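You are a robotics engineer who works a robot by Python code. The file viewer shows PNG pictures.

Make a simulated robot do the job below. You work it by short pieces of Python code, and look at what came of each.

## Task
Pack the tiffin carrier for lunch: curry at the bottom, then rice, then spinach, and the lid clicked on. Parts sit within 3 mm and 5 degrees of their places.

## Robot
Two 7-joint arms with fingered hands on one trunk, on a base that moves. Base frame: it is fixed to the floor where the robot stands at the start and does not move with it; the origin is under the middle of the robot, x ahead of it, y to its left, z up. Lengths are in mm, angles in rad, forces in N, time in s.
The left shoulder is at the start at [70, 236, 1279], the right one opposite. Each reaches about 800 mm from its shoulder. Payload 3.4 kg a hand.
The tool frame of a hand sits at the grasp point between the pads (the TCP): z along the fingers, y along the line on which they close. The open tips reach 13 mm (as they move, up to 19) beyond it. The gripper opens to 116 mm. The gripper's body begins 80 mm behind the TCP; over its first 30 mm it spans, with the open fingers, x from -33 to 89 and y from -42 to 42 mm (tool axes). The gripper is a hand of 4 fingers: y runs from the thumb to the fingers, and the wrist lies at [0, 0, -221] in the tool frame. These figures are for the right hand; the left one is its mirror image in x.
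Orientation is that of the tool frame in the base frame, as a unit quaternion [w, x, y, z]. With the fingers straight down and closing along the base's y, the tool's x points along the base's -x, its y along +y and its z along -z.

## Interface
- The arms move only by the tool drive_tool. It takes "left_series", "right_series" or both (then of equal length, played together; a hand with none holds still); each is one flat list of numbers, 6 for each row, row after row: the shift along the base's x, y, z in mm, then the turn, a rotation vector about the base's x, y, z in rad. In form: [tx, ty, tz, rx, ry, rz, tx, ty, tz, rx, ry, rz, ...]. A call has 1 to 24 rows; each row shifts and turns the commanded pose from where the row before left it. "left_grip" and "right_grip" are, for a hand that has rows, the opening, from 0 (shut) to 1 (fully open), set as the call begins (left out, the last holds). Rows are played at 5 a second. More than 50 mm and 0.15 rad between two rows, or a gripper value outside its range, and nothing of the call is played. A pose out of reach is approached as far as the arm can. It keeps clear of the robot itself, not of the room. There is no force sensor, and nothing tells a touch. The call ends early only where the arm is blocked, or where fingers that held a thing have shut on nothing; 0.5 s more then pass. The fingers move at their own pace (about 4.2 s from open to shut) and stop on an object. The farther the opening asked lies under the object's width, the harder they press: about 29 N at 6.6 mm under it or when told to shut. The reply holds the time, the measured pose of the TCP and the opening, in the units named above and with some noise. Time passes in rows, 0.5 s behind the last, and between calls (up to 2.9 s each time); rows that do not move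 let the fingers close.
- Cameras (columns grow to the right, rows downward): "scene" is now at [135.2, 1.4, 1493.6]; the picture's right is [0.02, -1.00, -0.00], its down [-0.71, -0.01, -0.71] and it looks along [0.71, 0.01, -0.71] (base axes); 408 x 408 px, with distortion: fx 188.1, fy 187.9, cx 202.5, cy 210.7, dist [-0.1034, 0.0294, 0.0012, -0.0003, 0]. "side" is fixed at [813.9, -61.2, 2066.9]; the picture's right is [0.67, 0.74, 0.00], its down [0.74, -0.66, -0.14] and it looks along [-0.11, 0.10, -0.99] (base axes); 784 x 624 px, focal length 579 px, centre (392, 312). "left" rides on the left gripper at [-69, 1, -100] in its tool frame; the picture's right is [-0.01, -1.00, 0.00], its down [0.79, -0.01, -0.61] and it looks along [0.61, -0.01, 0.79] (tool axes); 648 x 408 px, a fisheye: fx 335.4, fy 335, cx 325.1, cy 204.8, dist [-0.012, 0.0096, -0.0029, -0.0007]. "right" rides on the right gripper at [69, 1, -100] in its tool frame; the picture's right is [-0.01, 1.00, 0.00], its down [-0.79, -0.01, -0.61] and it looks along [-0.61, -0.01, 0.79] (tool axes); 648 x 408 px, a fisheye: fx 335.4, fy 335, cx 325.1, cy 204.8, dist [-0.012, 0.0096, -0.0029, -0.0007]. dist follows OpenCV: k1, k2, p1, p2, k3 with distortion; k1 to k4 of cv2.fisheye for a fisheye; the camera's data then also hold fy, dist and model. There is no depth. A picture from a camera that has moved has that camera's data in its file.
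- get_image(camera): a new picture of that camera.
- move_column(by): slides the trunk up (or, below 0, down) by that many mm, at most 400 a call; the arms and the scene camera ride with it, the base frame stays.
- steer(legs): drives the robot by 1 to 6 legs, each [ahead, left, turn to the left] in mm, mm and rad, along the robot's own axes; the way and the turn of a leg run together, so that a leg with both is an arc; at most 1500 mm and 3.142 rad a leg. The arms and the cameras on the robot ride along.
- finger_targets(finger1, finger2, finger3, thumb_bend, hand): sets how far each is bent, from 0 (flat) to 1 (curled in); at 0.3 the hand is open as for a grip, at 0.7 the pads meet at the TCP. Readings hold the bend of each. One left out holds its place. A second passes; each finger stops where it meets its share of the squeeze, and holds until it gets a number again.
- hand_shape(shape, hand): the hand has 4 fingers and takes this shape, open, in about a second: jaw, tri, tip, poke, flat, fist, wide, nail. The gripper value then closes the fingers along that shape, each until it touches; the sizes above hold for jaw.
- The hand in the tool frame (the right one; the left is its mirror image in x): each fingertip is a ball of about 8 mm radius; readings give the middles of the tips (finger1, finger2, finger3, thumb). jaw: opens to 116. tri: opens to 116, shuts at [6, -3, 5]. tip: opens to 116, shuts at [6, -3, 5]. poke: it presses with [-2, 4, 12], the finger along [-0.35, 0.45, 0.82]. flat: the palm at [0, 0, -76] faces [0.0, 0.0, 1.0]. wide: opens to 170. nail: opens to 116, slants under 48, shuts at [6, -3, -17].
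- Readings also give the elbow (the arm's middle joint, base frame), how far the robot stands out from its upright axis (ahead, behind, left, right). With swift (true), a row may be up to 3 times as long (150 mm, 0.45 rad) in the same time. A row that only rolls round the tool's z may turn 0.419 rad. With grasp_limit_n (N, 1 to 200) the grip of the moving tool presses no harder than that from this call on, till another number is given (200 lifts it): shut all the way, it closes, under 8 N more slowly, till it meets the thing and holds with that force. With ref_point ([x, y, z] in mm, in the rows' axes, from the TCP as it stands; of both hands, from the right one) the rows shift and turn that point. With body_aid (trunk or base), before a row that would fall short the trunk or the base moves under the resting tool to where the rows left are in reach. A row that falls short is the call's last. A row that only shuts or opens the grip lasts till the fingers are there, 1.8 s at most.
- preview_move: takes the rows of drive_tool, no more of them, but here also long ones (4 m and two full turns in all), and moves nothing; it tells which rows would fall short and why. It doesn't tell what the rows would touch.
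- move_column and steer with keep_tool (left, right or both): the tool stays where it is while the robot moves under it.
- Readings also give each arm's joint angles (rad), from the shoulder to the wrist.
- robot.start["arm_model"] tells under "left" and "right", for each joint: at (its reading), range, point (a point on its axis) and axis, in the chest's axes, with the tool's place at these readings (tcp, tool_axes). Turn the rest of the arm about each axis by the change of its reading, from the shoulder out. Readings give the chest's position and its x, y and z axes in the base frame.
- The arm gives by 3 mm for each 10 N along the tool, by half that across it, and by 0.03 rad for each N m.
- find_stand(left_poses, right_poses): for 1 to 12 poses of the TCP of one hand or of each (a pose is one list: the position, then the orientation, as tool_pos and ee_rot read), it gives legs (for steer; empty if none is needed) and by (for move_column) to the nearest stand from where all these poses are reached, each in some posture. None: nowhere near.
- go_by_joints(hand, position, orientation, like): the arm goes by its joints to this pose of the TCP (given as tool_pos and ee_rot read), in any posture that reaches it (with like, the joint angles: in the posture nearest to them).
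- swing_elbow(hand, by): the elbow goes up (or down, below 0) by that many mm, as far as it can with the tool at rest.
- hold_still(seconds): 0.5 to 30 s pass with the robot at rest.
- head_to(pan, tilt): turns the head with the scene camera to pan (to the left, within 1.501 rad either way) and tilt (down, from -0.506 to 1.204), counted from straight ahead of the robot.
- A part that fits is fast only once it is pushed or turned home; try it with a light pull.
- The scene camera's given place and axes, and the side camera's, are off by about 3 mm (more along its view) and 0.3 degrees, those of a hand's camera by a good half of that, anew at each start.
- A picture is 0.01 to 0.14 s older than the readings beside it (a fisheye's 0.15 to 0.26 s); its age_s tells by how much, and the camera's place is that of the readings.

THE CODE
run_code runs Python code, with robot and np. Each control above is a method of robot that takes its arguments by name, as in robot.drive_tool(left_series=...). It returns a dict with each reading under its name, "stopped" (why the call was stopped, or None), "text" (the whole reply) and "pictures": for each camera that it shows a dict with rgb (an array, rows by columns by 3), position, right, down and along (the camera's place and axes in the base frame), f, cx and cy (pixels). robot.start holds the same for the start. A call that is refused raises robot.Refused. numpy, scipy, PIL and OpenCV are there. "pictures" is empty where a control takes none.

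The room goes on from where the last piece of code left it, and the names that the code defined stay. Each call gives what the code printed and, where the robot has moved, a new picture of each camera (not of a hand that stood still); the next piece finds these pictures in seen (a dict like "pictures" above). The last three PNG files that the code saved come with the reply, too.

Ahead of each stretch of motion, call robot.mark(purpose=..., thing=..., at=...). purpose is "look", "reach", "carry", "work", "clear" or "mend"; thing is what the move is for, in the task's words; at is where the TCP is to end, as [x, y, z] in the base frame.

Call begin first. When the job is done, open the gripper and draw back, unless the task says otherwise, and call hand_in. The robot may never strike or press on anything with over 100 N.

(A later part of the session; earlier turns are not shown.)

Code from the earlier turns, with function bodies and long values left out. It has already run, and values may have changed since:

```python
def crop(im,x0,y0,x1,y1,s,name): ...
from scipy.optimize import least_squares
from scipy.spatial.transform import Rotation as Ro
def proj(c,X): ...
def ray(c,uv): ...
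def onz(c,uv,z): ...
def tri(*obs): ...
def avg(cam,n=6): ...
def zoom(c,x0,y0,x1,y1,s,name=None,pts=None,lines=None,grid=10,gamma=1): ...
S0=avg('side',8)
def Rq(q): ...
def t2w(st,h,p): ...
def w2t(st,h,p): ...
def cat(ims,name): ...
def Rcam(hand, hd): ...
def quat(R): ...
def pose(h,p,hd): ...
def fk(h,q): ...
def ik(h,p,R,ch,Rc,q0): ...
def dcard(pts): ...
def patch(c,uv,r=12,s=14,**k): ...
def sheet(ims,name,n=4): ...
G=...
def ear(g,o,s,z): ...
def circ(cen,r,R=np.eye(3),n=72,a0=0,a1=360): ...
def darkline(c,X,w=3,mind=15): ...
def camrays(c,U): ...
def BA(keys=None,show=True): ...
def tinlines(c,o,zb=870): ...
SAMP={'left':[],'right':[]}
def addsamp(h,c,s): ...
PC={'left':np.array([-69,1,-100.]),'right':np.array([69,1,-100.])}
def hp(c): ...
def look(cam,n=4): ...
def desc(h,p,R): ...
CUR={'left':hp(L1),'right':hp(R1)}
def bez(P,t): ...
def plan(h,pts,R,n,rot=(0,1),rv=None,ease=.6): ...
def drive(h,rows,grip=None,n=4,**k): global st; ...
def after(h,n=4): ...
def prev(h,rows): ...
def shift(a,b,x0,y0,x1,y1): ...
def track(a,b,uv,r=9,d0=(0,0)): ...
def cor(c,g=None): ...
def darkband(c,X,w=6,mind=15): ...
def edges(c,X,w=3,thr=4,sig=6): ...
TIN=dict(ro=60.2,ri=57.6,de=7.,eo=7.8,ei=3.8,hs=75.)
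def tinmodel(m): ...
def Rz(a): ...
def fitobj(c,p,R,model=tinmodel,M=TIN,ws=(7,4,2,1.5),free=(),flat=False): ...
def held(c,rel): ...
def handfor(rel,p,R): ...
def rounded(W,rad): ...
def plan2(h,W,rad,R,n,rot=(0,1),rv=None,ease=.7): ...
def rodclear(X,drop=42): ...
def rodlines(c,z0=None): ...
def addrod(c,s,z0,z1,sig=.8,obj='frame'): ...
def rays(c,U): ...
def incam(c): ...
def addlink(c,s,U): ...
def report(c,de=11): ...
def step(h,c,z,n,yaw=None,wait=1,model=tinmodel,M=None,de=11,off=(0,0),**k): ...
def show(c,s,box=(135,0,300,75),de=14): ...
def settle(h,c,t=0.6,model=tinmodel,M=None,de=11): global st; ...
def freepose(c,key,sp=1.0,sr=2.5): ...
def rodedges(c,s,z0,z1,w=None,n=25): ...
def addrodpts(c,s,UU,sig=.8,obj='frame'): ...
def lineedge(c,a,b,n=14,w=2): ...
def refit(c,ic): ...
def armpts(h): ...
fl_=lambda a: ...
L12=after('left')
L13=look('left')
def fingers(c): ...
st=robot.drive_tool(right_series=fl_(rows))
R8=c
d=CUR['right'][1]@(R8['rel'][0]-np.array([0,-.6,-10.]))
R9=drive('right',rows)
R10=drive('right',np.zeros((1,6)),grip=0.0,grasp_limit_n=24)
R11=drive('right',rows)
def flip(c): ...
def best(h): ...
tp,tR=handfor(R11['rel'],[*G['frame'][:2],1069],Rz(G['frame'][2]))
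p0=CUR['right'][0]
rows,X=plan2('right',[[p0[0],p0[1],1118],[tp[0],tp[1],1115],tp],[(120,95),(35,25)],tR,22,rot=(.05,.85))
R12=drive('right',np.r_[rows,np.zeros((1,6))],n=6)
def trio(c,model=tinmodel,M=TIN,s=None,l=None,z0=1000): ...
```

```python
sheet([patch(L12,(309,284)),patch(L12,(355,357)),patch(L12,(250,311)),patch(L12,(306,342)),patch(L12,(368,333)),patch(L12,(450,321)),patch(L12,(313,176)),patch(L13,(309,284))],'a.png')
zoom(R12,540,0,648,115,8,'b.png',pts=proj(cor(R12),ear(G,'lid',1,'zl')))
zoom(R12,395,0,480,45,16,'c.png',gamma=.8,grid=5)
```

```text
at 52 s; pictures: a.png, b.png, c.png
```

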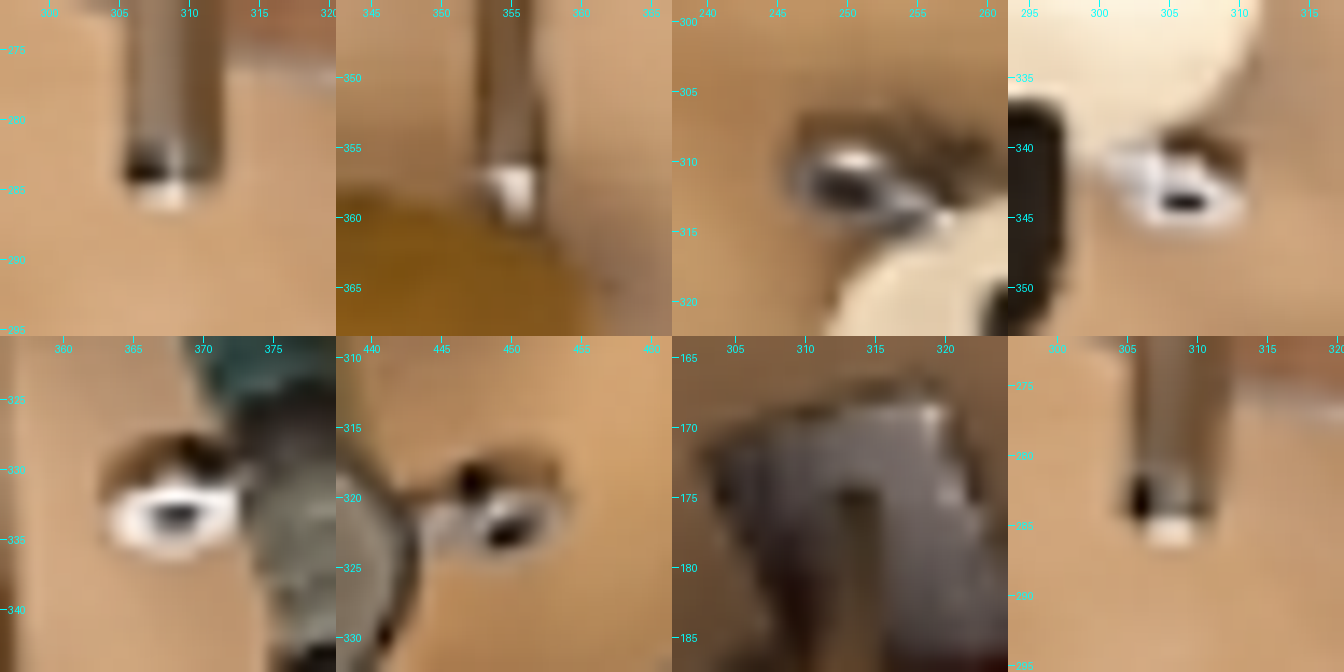

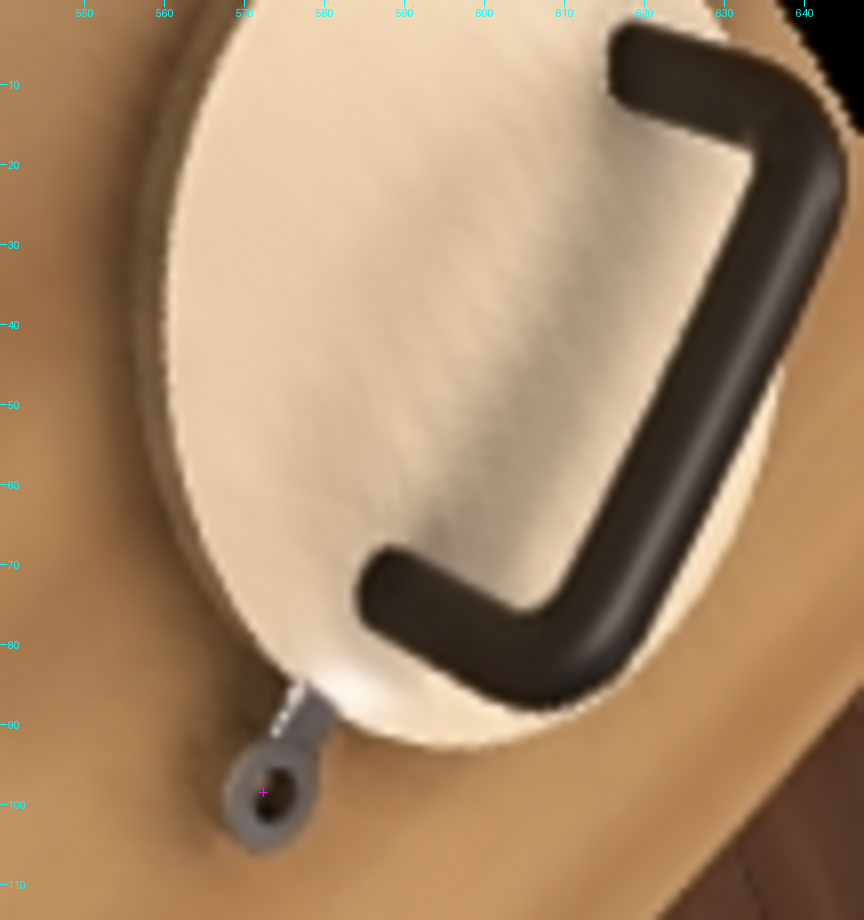

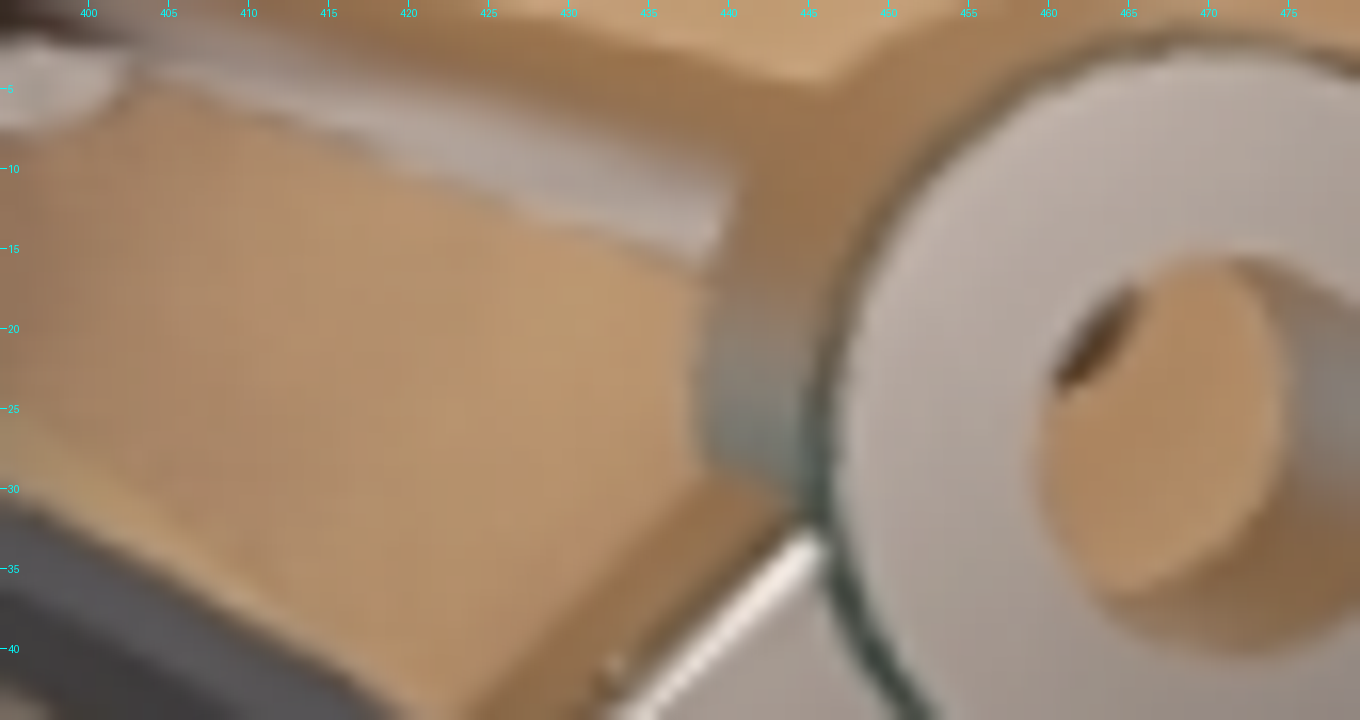

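```python
def off(c,e):
    k=cor(c);A=np.c_[k['right'],k['down'],k['along']];B=Ro.from_rotvec(np.array(e[3:])/1000).as_matrix()@A
    k['position']=k['position']+e[:3];k['right'],k['down'],k['along']=B.T;return k
def AX(k): return np.c_[k['right'],k['down'],k['along']]
def rodres(k,s,DD):
    t=ear(G,'frame',s,'zt')[:2]-k['position'][:2];r=[]
    for e,D in zip((1,-1),DD):
        d=D@AX(k).T;hn=np.hypot(d[:,0],d[:,1]);dist=np.linalg.norm(t)/hn
        r+=list((((d[:,0]*t[1]-d[:,1]*t[0])/hn)-e*2.95)/(dist/k['f']))
    return np.array(r)
def rodE(k,s,z0,z1,w,n=25):
    t=ear(G,'frame',s,'zt');d=t-k['position'];a=np.cross(d,[0,0,1]);a/=np.linalg.norm(a)
    return [np.array([q[1] for q in edges(k,np.array([ear(G,'frame',s,z)+3*e*a for z in np.linspace(z0,z1,n)]),w,thr=2.5)]).reshape(-1,2) for e in(1,-1)]
# parked left camera against the frame
LO=[(ear(G,'frame',1,'zt'),(308.9,283.6)),(ear(G,'frame',-1,'zt'),(355.3,357.6)),(ear(G,'frame',1,'zp'),(313.8,176.3)),(ear(G,'lid',1,'zl'),(249.9,312)),(ear(G,'lid',-1,'zl'),(306.1,343.7)),(ear(G,'rice',1,'ze'),(367.9,333.4)),(ear(G,'rice',-1,'ze'),(449.7,322.3))]
o=least_squares(lambda e:np.r_[np.ravel([proj(off(L12,e),X)[0]-uv for X,uv in LO])/.3,e/np.array([1.5]*3+[3]*3)],np.zeros(6));eL12=o.x;print(eL12.round(2),(o.fun[:14]*.3).round(2))
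def leftcal(l):
    pts=[(313,174),(243,160),(202,105),(250,312),(264,322),(172,40),(492,165)]
    Z=[878,873,900,885,885,873,873];k=off(L12,eL12)
    ob=[(onz(k,uv,z),track(L12,l,uv,9)) for uv,z in list(zip(pts,Z))[:NPT]]
    o=least_squares(lambda e:np.r_[np.ravel([proj(off(L12,eL12+e),X)[0]-uv for X,uv in ob])/.3,e/np.array([1]*3+[1.5]*3)],np.zeros(6),loss='cauchy')
    return eL12+o.x
NPT=4
def solve(c,near=None,tip=(),model=tinmodel,M=TIN,extra=(),e0=np.zeros(6),zrod=(985,1036),de=11,name='b.png'):
    l=dict(L12);l['rgb']=c['l']['rgb'];eL=leftcal(c['l']);ic=incam(c);s=c['s'];ks=cor(s)
    x=np.r_[e0,np.zeros(6)]
    def obj(x):
        k=off(c,x[:6]);return k,k['position']+AX(k)@ic[0],AX(k)@ic[1]
    for w in(3,2,1.5):
        k,p,R=obj(x);kl=off(l,eL+x[6:])
        UR=near if near is not None else rodE(k,-1,*ZR,w*1.5);DR=[camrays(c,U) for U in UR]
        UL=rodE(kl,1,*zrod,1.5);DL=[camrays(l,U) for U in UL]
        Ms=model(M);E_=[edges(kl,p+X@R.T,w if i>=len(Ms)-4 else min(w,2)) for i,X in enumerate(Ms[:-2])]
        E_=[[e for e in L if e[1][0]<348 and e[1][1]<345] for L in E_]
        if w==3: E_=[L if i>=len(Ms)-4 else [] for i,L in enumerate(E_)]
        Q=np.array([e[1] for L in E_ for e in L]);N=np.array([e[2] for L in E_ for e in L]);XX=np.concatenate([Y[[e[0] for e in L]].reshape(-1,3) for Y,L in zip(Ms,E_)])
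        def f(x):
            k,p,R=obj(x);kl=off(l,eL+x[6:]);t=ear(G,'frame',-1,'zt')-k['position']
            r=[rodres(k,-1,DR)/.7,rodres(kl,1,DL)/1.,((proj(kl,p+XX@R.T)-Q)*N).sum(1)/1.2,x[:6]/np.array([1.5]*3+[2.5]*3),x[6:]/np.array([.3]*3+[.7]*3)]
            r+=[[(np.linalg.norm(np.cross(t,ray(k,uv)))-2.8)/.25] for uv in tip]+[(proj(k,X)[0]-uv)/.5 for X,uv in extra]
            return np.concatenate(r)
        o=least_squares(f,x,loss='cauchy');x=o.x
    k,p,R=obj(x);kl=off(l,eL+x[6:]);c['true']=(p,R);c['e']=x
    print('cam offsets',x.round(2));err=np.array([p+R@[75*s_,0,-de]-ear(G,'frame',s_,'zt') for s_ in(1,-1)]);print('eyelet-rod',*err.round(2),'up',R[:2,2].round(4),'p',p.round(2))
    def rl(k,z0):
        out=[]
        for s_ in(1,-1):
            t=ear(G,'frame',s_,'zt');d=t-k['position'];d/=np.linalg.norm(d);a=np.cross(d,[0,0,1]);a/=np.linalg.norm(a);b=np.cross(d,a);out.append(proj(k,circ(t,3,np.c_[a,b,d])))
            for e in(3,-3): out.append(proj(k,[ear(G,'frame',s_,z)+e*a for z in np.linspace(z0,G['zt'][0],30)]))
        return out+[proj(k,p+X@R.T) for X in model(M)]
    sheet([zoom(c,395,0,505,60,6.5,gamma=.7,lines=rl(k,930),pts=np.concatenate(UR)),zoom(l,280,262,352,332,10,gamma=.7,lines=rl(kl,990)),zoom(s,415,295,500,355,8.4,lines=rl(ks,1000))],name,2)
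    return err
lo=lineedge(R12,(405,4.8),(436,15.8),w=1.2);up=lineedge(R12,(430,1),(443,4.3),6,w=1.2)
print(rodres(cor(R12),-1,[camrays(R12,U) for U in(lo,up)]).round(1))
err=solve(R12,near=[lo,up],tip=[(464.3,21.6)],extra=[(ear(G,'lid',1,'zl'),(573.6,98.6))])
```

```text
[ 0.67  0.12  0.83 -0.85 -0.84  0.9 ] [ 0.03  0.1   0.19 -0.23 -0.21  0.03 -0.06 -0.19 -0.08 -0.02 -0.03  0.1
  0.2   0.23]
[-1.2 -1.4 -1.4 -2.  -1.9 -2.5 -1.1 -1.6 -1.8 -1.7 -1.3 -2.2 -2.4 -2.7
 -1.4 -1.2 -1.2 -1.6 -1.3 -1.3]
cam offsets [ 0.32  1.15 -0.3   1.66 -0.03  3.02  0.02  0.04 -0.05  0.1   0.   -0.02]
eyelet-rod [ 0.59  3.68 14.74] [ 1.39  3.65 17.53] up [-0.0114  0.017 ] p [ 771.29  133.31 1069.11]
at 52 s; pictures: b.png
```

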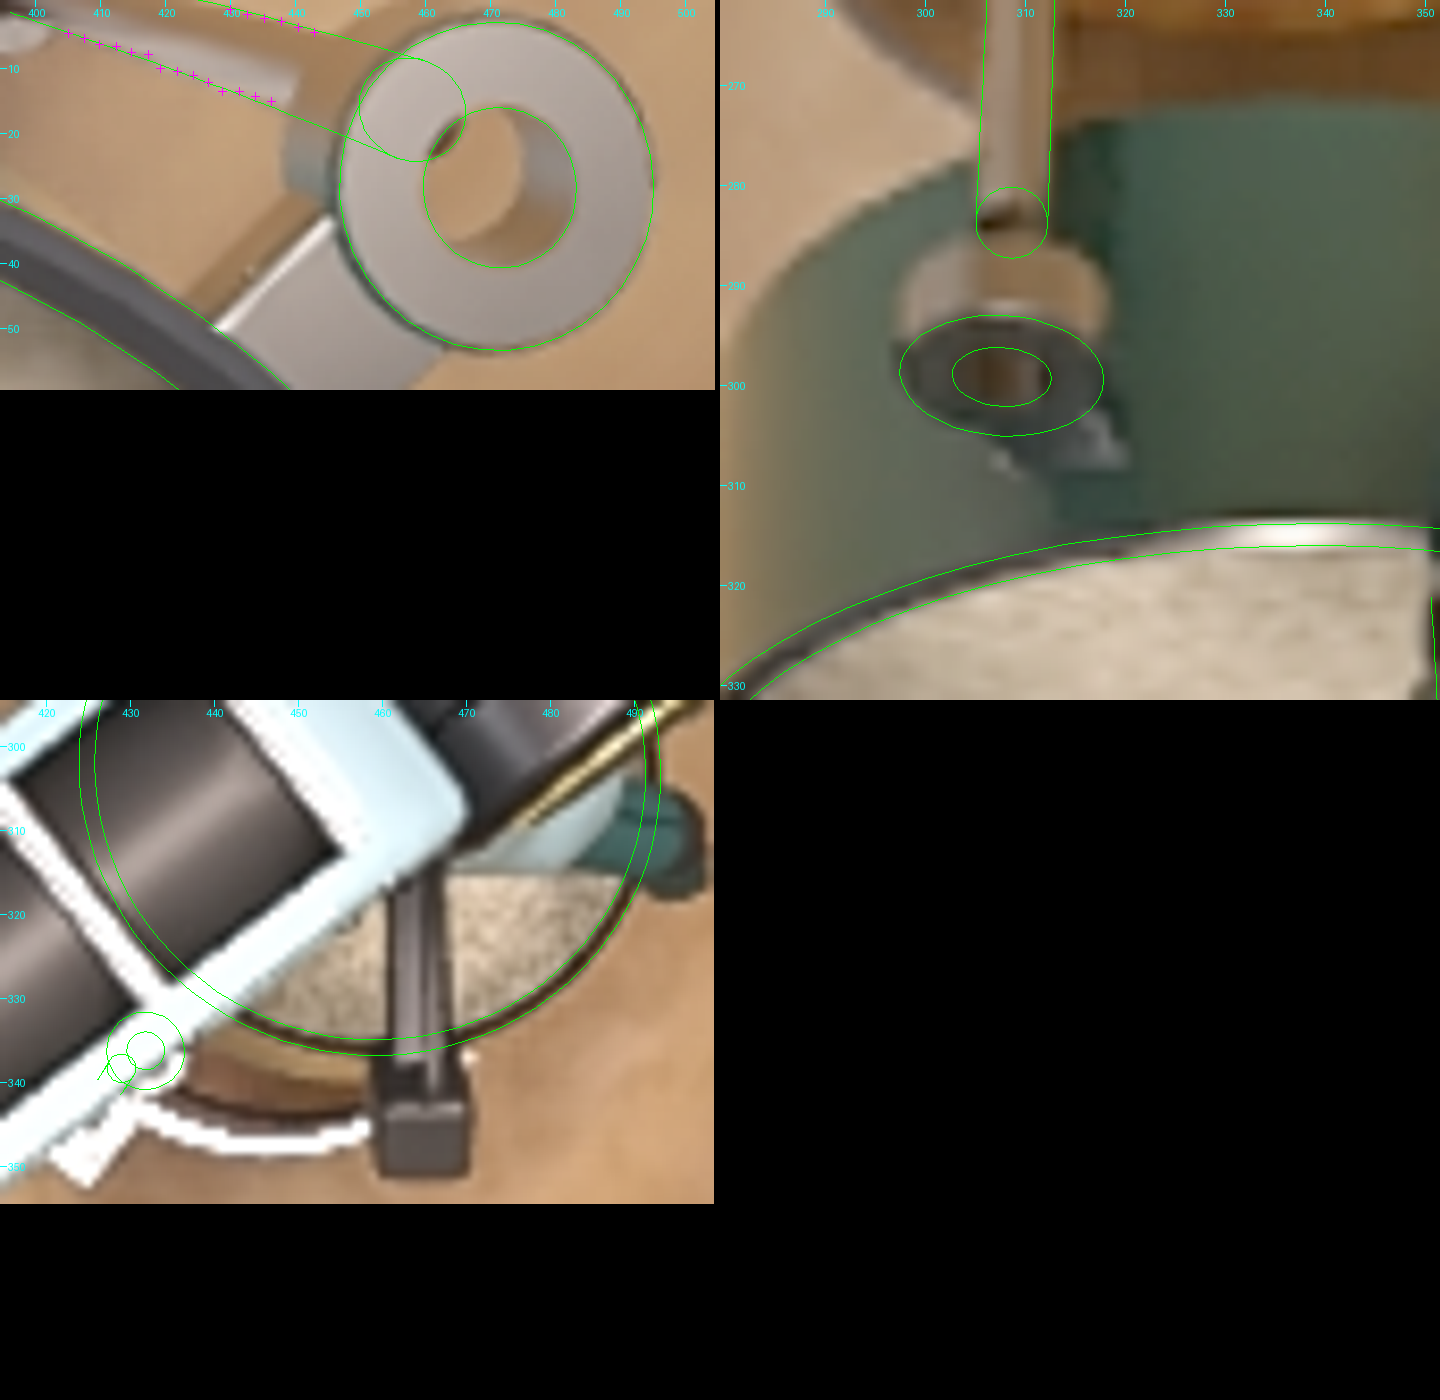

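```python
def corr(c,z,n,h='right',dxy=(0,0)):
    p,R=c['true'];Rt=Rz(G['frame'][2]);D=Rt@R.T;w=Ro.from_matrix(D).as_rotvec()
    hpos=p-hp(c)[1]@c['rel'][0];new=np.array([G['frame'][0]+dxy[0],G['frame'][1]+dxy[1],z])+D@(hpos-p)
    rows=np.zeros((n,6));rows[:,:3]=(new-hpos)/n;rows[:,3:]=w/n;print('corr',rows.sum(0).round(4));return rows
R13=drive('right',np.r_[corr(R12,1061.5,2),np.zeros((1,6))],n=6)
fitobj(R13,*held(R13,R12['rel']));report(R13);R13['s']=look('side');R13['l']=look('left')
ZR=(950,1010)
err=solve(R13,e0=R12['e'][:6]/2)
zoom(R13,395,0,485,45,16,'c.png',gamma=.8,grid=5)
```

```text
corr [-9.5890e-01 -3.7155e+00 -7.6214e+00  1.7000e-02  1.1400e-02 -5.3000e-03]
t 53.2 stop None read [768.3, 124.9, 1053.1] cam [ 768.69  126.21 1053.96] hd -41.78 zaxis [-0.0175  0.0241 -0.9996] w 111.8 elb [719.3, -183.3, 1305.7] q [1.201, 0.061, -1.607, 1.529, -1.92, 1.475, 0.649]
fit [ 770.52  127.84 1061.26] yaw 98.98 up [-0.0048  0.0047] n 311 med 0.21 {}
   in hand [ 0.07 -2.49 -7.29] [-0.774  -0.6323  0.0319] [-0.0358 -0.0066 -0.9993]
   eyelet-rod [ 0.53 -1.52  7.87] [-0.23 -1.82  8.68]
cam offsets [-0.13  1.4   0.1   2.45  0.95  0.03 -0.08  0.03 -0.    0.05  0.05 -0.12]
eyelet-rod [0.29 0.13 8.33] [-0.46 -0.17  8.76] up [-0.0039  0.0023] p [ 770.3   129.46 1061.52]
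at 53 s; pictures: scene, right, side, b.png, c.png
```

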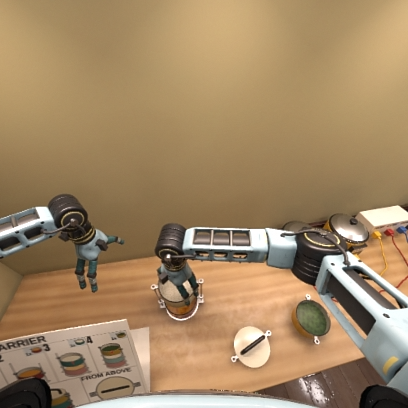

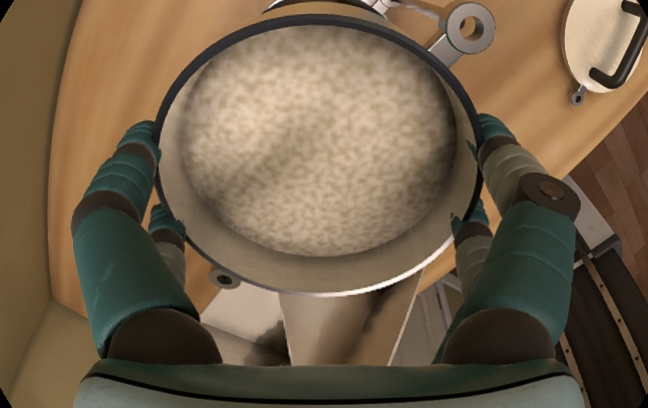

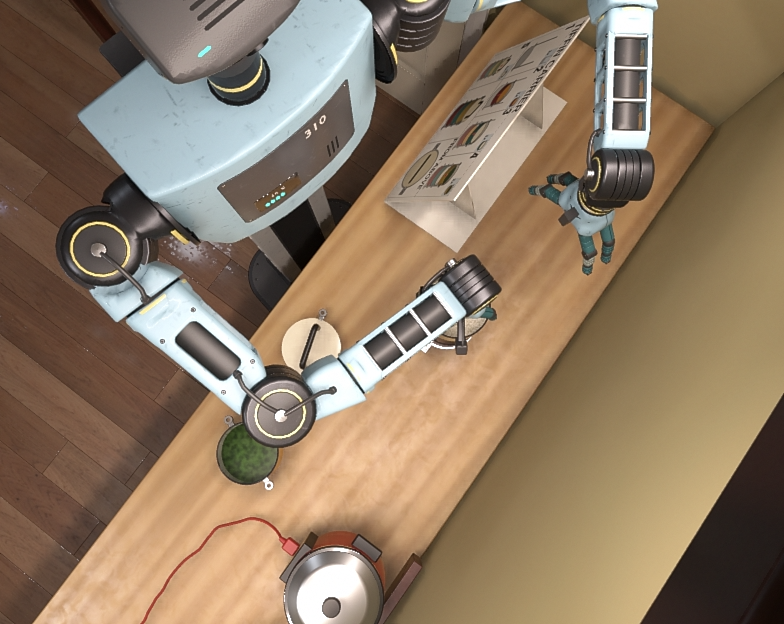

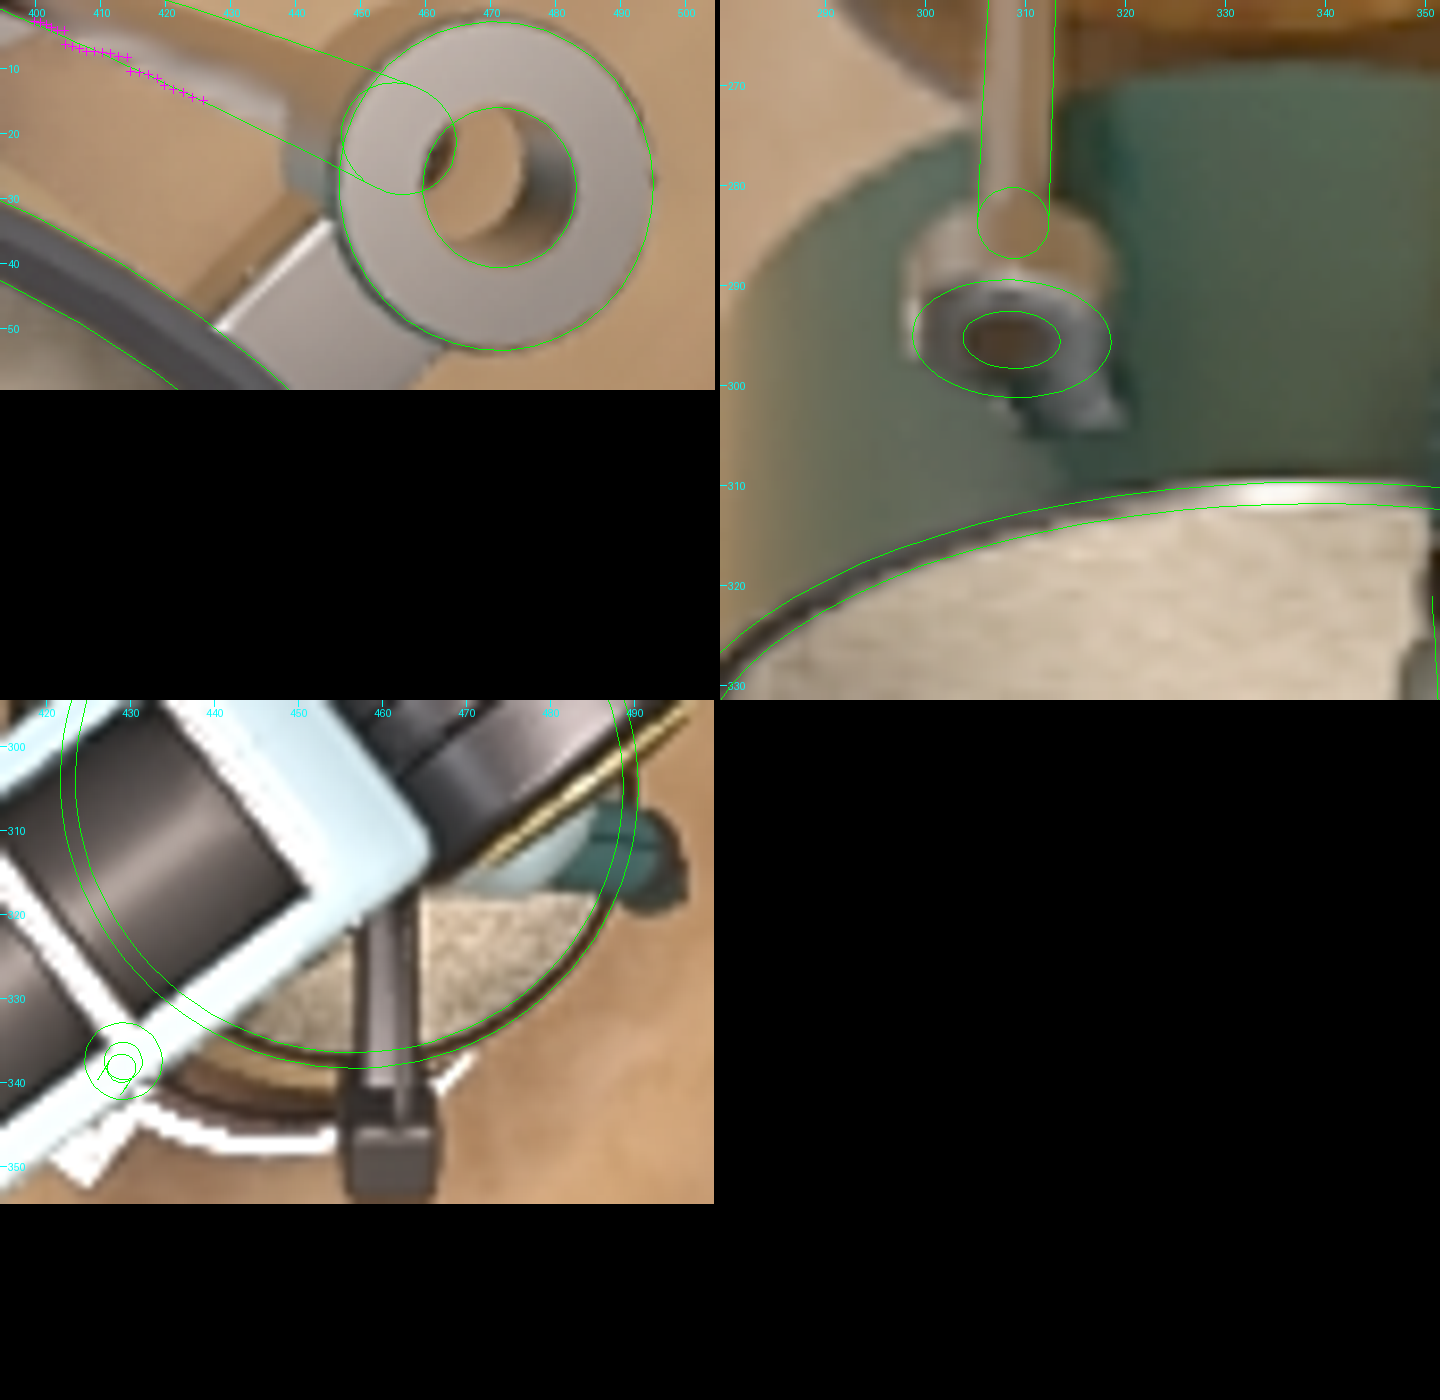

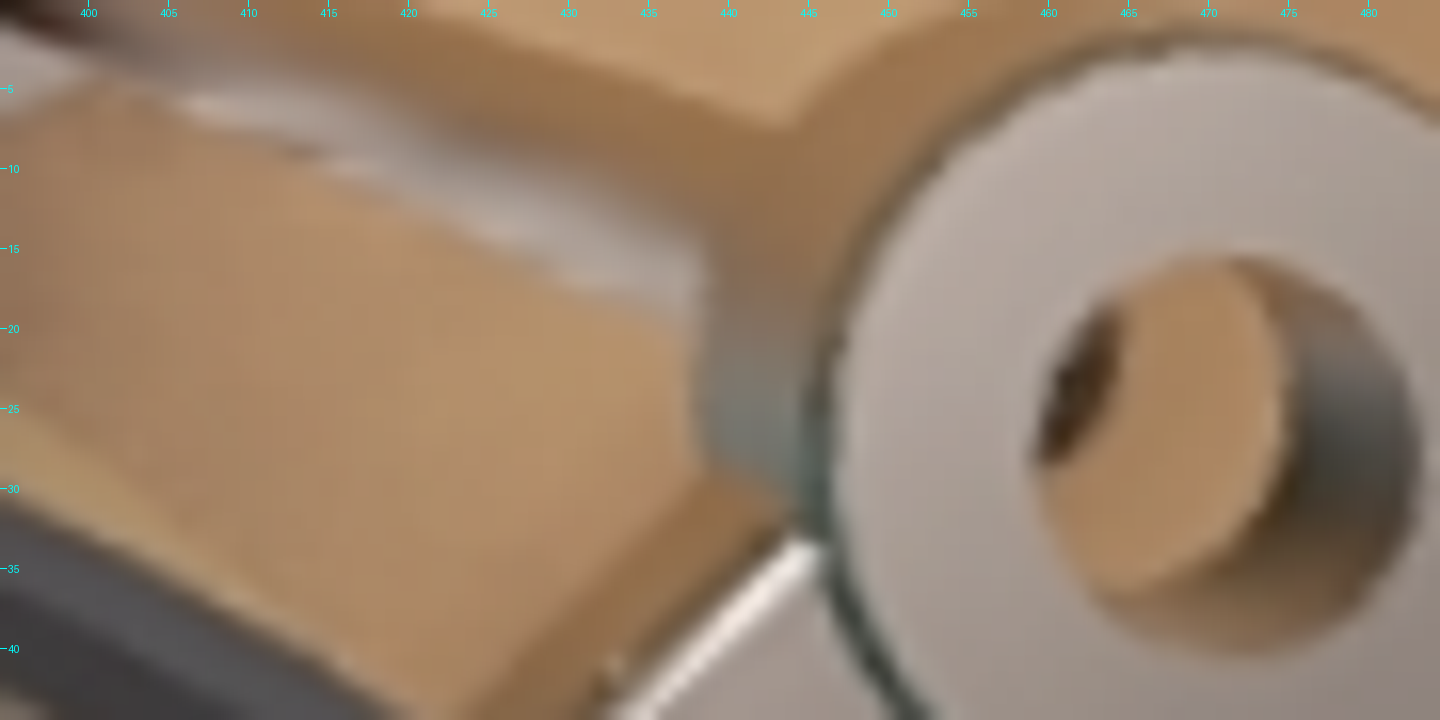

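```python
rows=np.zeros((3,6));rows[:,2]=[-3,-4,-5];rows[0,5]=0.003
R14=drive('right',rows);fitobj(R14,*held(R14,R13['rel']));report(R14);l=look('left')
cat([zoom(R14,395,0,525,75,5,gamma=.7),zoom(R14,200,250,255,305,7,gamma=.7),zoom(l,285,255,335,305,7,gamma=.7)],'a.png')
```

```text
t 54.5 stop None read [769.7, 125.0, 1041.1] cam [ 768.66  125.72 1041.43] hd -41.91 zaxis [-0.0188  0.0261 -0.9995] w 111.4 elb [713.4, -182.9, 1302.4] q [1.185, 0.059, -1.623, 1.511, -1.934, 1.452, 0.642]
fit [ 770.49  127.26 1048.61] yaw 98.8 up [-0.0046  0.0052] n 311 med 0.26 {}
   in hand [ 0.11 -2.42 -7.18] [-0.7734 -0.633   0.0345] [-0.0383 -0.0076 -0.9992]
   eyelet-rod [ 0.72 -2.07 -4.8 ] [-0.5  -2.44 -3.93]
at 54 s; pictures: scene, right, side, a.png
```

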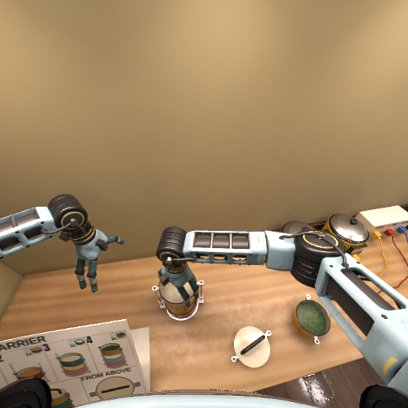

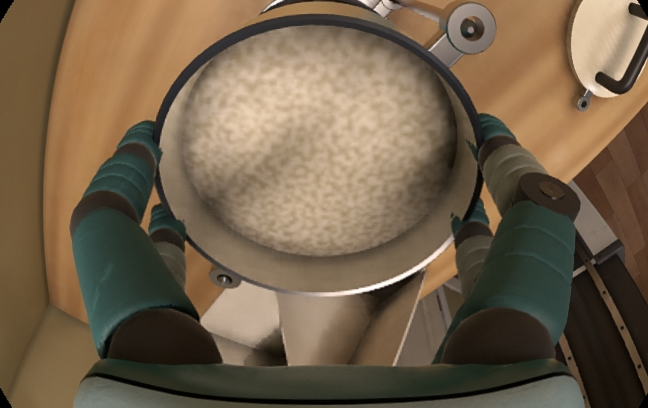

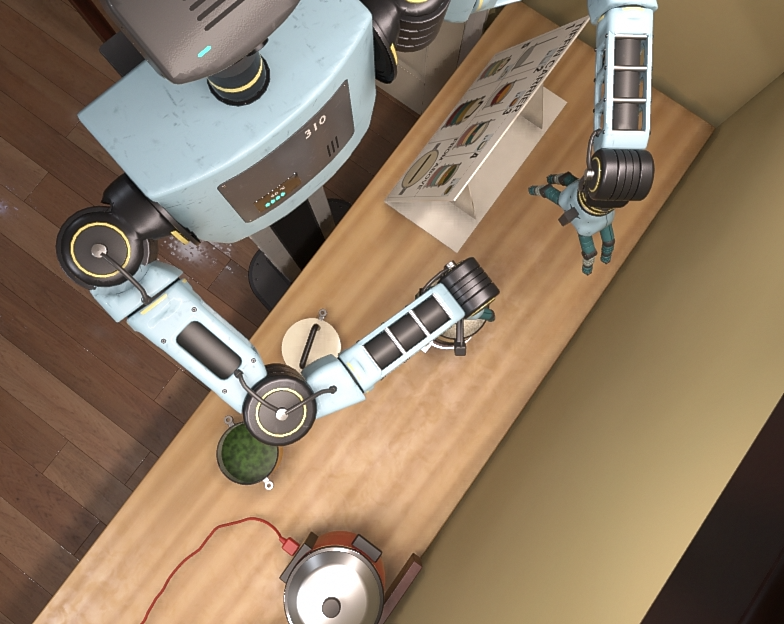

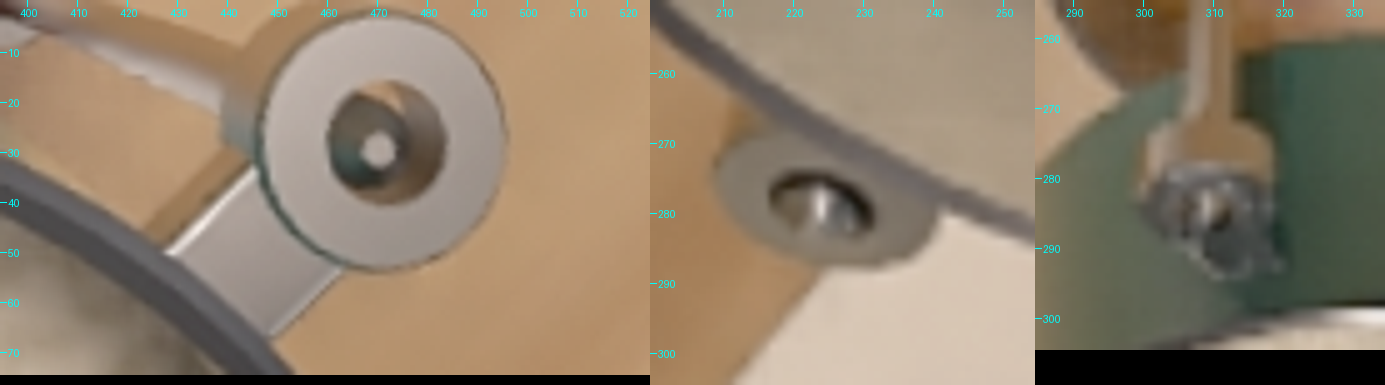

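```python
rows=np.zeros((9,6));rows[:,2]=[-7,-10,-12,-12,-11,-9,-6,-4,-3];rows[:2,5]=0.003;rows[:2,1]=.2
z0=st['right_tool_pos'][2]
R15=drive('right',rows);fitobj(R15,*held(R15,R14['rel']));report(R15);l=look('left');print('moved',st['right_tool_pos'][2]-z0,'of',rows[:,2].sum())
zoom(l,265,160,405,300,7,'a.png',gamma=.7)
```

```text
t 57.0 stop None read [768.6, 126.2, 968.2] cam [768.32 125.73 968.61] hd -41.24 zaxis [-0.0158  0.0271 -0.9995] w 111.2 elb [706.5, -168.8, 1275.3] q [1.077, 0.009, -1.712, 1.339, -2.012, 1.307, 0.571]
fit [770.17 127.28 975.81] yaw 99.42 up [-0.0033  0.0009] n 308 med 0.24 {}
   in hand [ 0.15 -2.46 -7.18] [-0.7729 -0.6337  0.0308] [-0.0328 -0.0085 -0.9994]
   eyelet-rod [ -0.4   -2.12 -77.28] [-5.000e-02 -2.250e+00 -7.707e+01]
moved -72.89999999999986 of -74.0
at 57 s; pictures: scene, right, side, a.png
```

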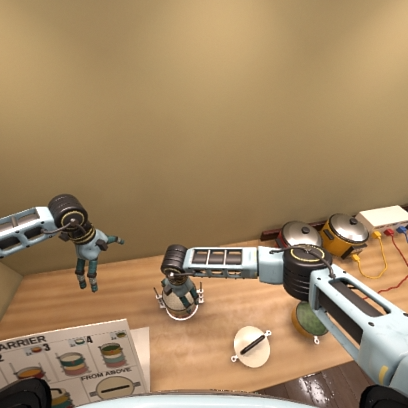

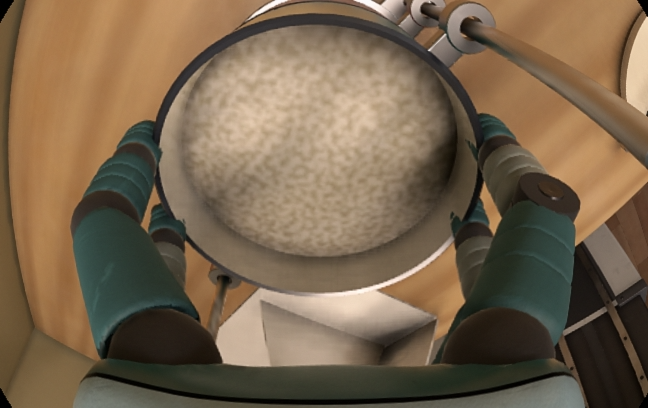

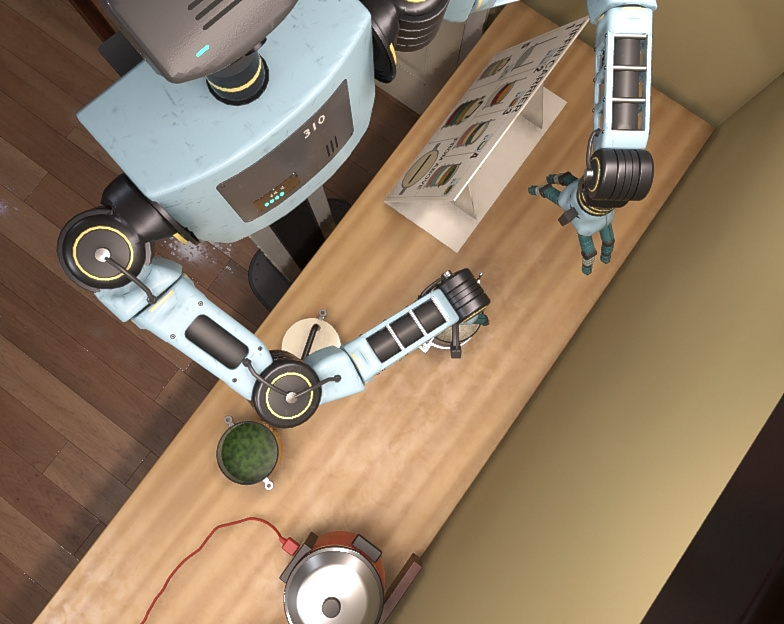

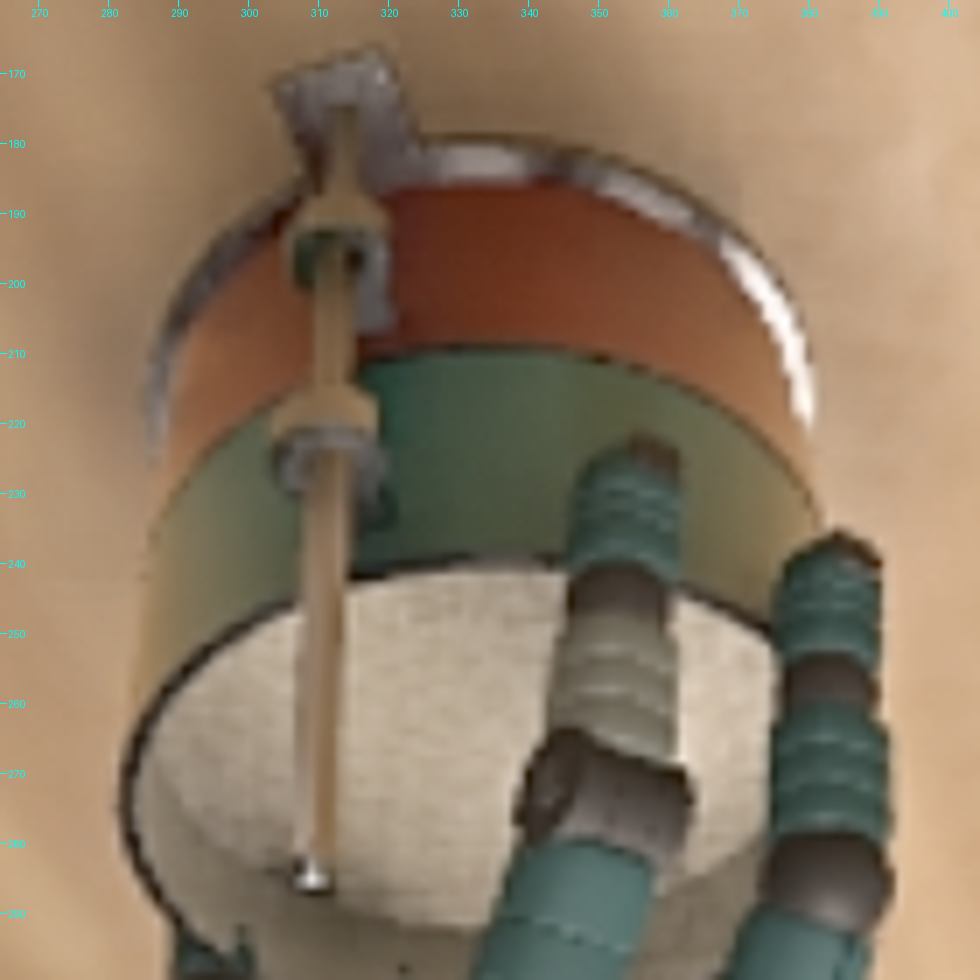

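```python
robot.mark(purpose='work',thing='rice tin',at=[769,126,967])
rows=np.zeros((2,6));rows[:,2]=-2
z0=st['right_tool_pos'][2]
R16=drive('right',rows);fitobj(R16,*held(R16,R15['rel']));l2=look('left');print('moved',st['right_tool_pos'][2]-z0)
def leftfit(l,z,model=tinmodel,M=TIN,**k):
    d=dict(L12);d['rgb']=l['rgb'];d=off(d,leftcal(l));d['name']='none';G['none']=np.zeros(6)
    p,R,m=fitobj(d,[*G['frame'][:2],z],Rz(G['frame'][2]),model=model,M=M,ws=(2,1.5,1.5),**k);del G['none'];return d
d=leftfit(L12,928);d=leftfit(l,976);d=leftfit(l2,976)
zoom(d,265,160,405,330,6,'a.png',gamma=.7,lines=d['lines'])
```

```text
t 58.1 stop None read [768.7, 126.3, 968.0] cam [768.32 125.81 968.35] hd -41.24 zaxis [-0.0148  0.0269 -0.9995] w 111.2 elb [699.7, -163.4, 1272.5] q [1.075, 0.007, -1.712, 1.332, -2.012, 1.306, 0.567]
fit [770.11 127.26 975.76] yaw 99.38 up [-0.0021 -0.    ] n 306 med 0.25 {}
   in hand [ 0.17 -2.35 -7.4 ] [-0.7726 -0.6342  0.0292] [-0.0304 -0.009  -0.9995]
moved -0.20000000000004547
fit [770.36 128.59 927.29] yaw 99.38 up [0.0025 0.0042] n 315 med 0.2 {}
fit [769.88 127.08 973.65] yaw 99.37 up [0.0063 0.0119] n 280 med 0.4 {}
fit [769.97 126.65 973.38] yaw 99.23 up [0.0054 0.0101] n 276 med 0.37 {}
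at 58 s; pictures: scene, side, a.png
```

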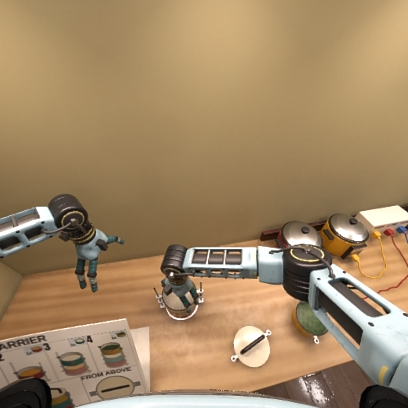

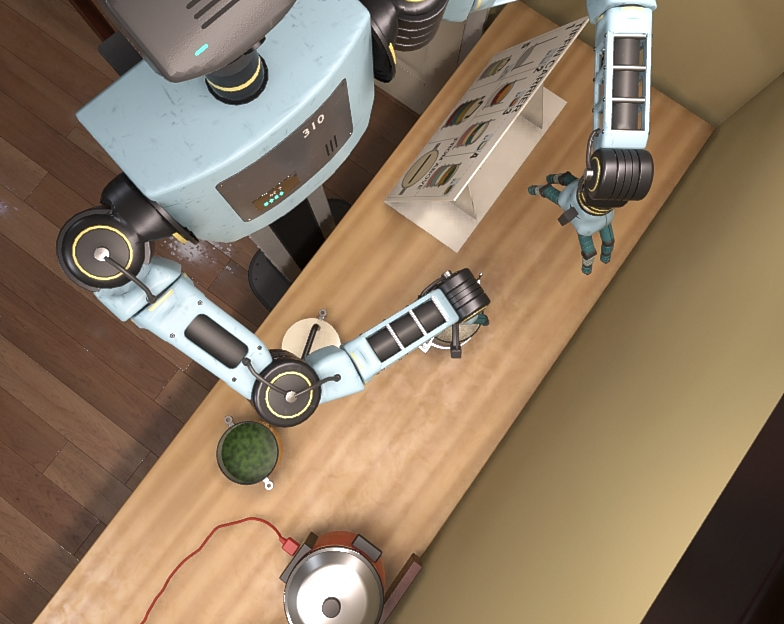

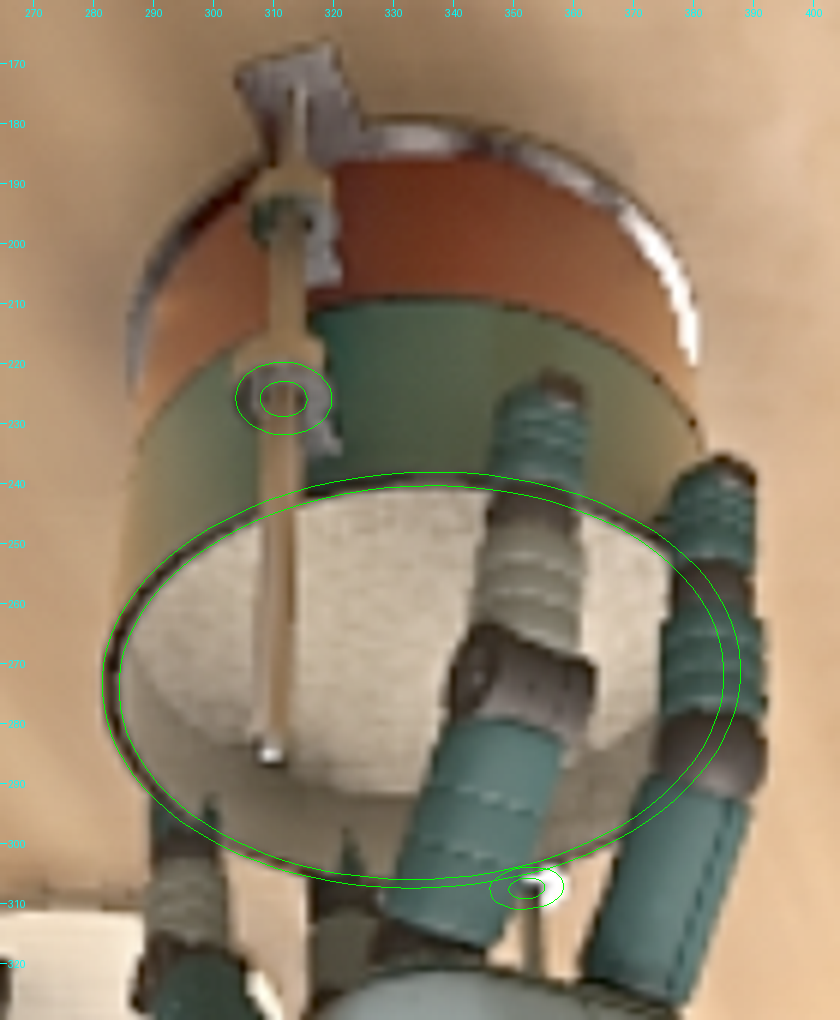

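```python
robot.mark(purpose='clear',thing='rice tin',at=[769,126,1090])
rows=np.zeros((3,6));rows[0,2]=4
c=drive('right',rows,grip=0.83)
assert st['right_width']>130
best('right');p0=CUR['right'][0];tgt=np.array([G['spin'][0]-.7,G['spin'][1]+.3,913.5])
rows,X=plan2('right',[[p0[0],p0[1],1095],[tgt[0],tgt[1],1060],tgt],[(35,60),(110,85)],Rcam('right',G['spin'][2]+38),24,rot=(.27,.9),ease=.75)
print(X.round(0)[3:9],X.round(0)[-7:])
if np.linalg.norm(rows[:,3:],axis=1).max()>.149:
    w=rows[:,3:].sum(0);a=np.zeros(24);a[6:22]=[.5,.85]+[1]*12+[.85,.5];rows[:,3:]=np.outer(a/a.sum(),w);print(np.abs(rows[:,5]).max())
pv=robot.preview_move(right_series=fl_(rows))['text'];print(pv);assert 'every row is in reach' in pv
robot.mark(purpose='reach',thing='spinach tin',at=fl_(tgt))
R17=drive('right',rows)
fitobj(R17,[*G['spin'][:2],G['zr'][0]],Rz(G['spin'][2]),ws=(12,10,7,4,2,1.5))
zoom(R17,60,0,600,360,2.5,'a.png',grid=50,lines=R17['lines'],gamma=.7)
L14=look('left');d=leftfit(L14,976);zoom(d,235,160,405,375,5,'b.png',gamma=.7,lines=d['lines'])
S14=look('side');cat([zoom(S0,410,262,495,360,8),zoom(S14,410,262,495,360,8)],'c.png')
```

```text
t 59.3 stop None read [767.6, 125.0, 967.2] cam [768.16 126.77 967.43] hd -41.36 zaxis [-0.0194  0.0234 -0.9995] w 142.3 elb [699.7, -163.4, 1272.5] q [1.075, 0.007, -1.714, 1.333, -2.009, 1.309, 0.567]
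max step 41.2 0.154
[[ 768.  126. 1009.]
 [ 768.  126. 1032.]
 [ 768.  126. 1058.]
 [ 766.  114. 1083.]
 [ 762.   83. 1091.]
 [ 758.   48. 1089.]] [[ 709. -324. 1029.]
 [ 707. -336. 1003.]
 [ 707. -340.  977.]
 [ 707. -340.  955.]
 [ 707. -340.  937.]
 [ 707. -340.  923.]
 [ 707. -340.  914.]]
0.1290798850587644
every row is in reach
right fingertips at the last pose, as now bent (base frame): [[651.0, -282.0, 916.0], [684.0, -264.0, 916.0], [763.0, -401.0, 917.0], [730.0, -419.0, 916.0]]
t 64.7 stop None read [706.3, -340.6, 913.5] cam [ 706.04 -342.    914.22] hd -150.12 zaxis [ 0.0031 -0.0021 -1.    ] w 141.5 elb [525.9, -456.2, 1351.9] q [0.84, 1.37, -1.707, 1.854, -2.056, 0.817, 1.742]
fit [ 705.63 -340.83  922.65] yaw 171.99 up [-0.0013  0.0005] n 315 med 0.2 {}
   in hand [-0.24  1.19 -8.43] [ 0.7892  0.6142 -0.0021] [-8.0e-04 -2.3e-03 -1.0e+00]
fit [770.26 129.38 976.29] yaw 99.67 up [0.0013 0.0089] n 315 med 0.29 {}
at 65 s; pictures: scene, right, side, a.png, b.png, c.png
```

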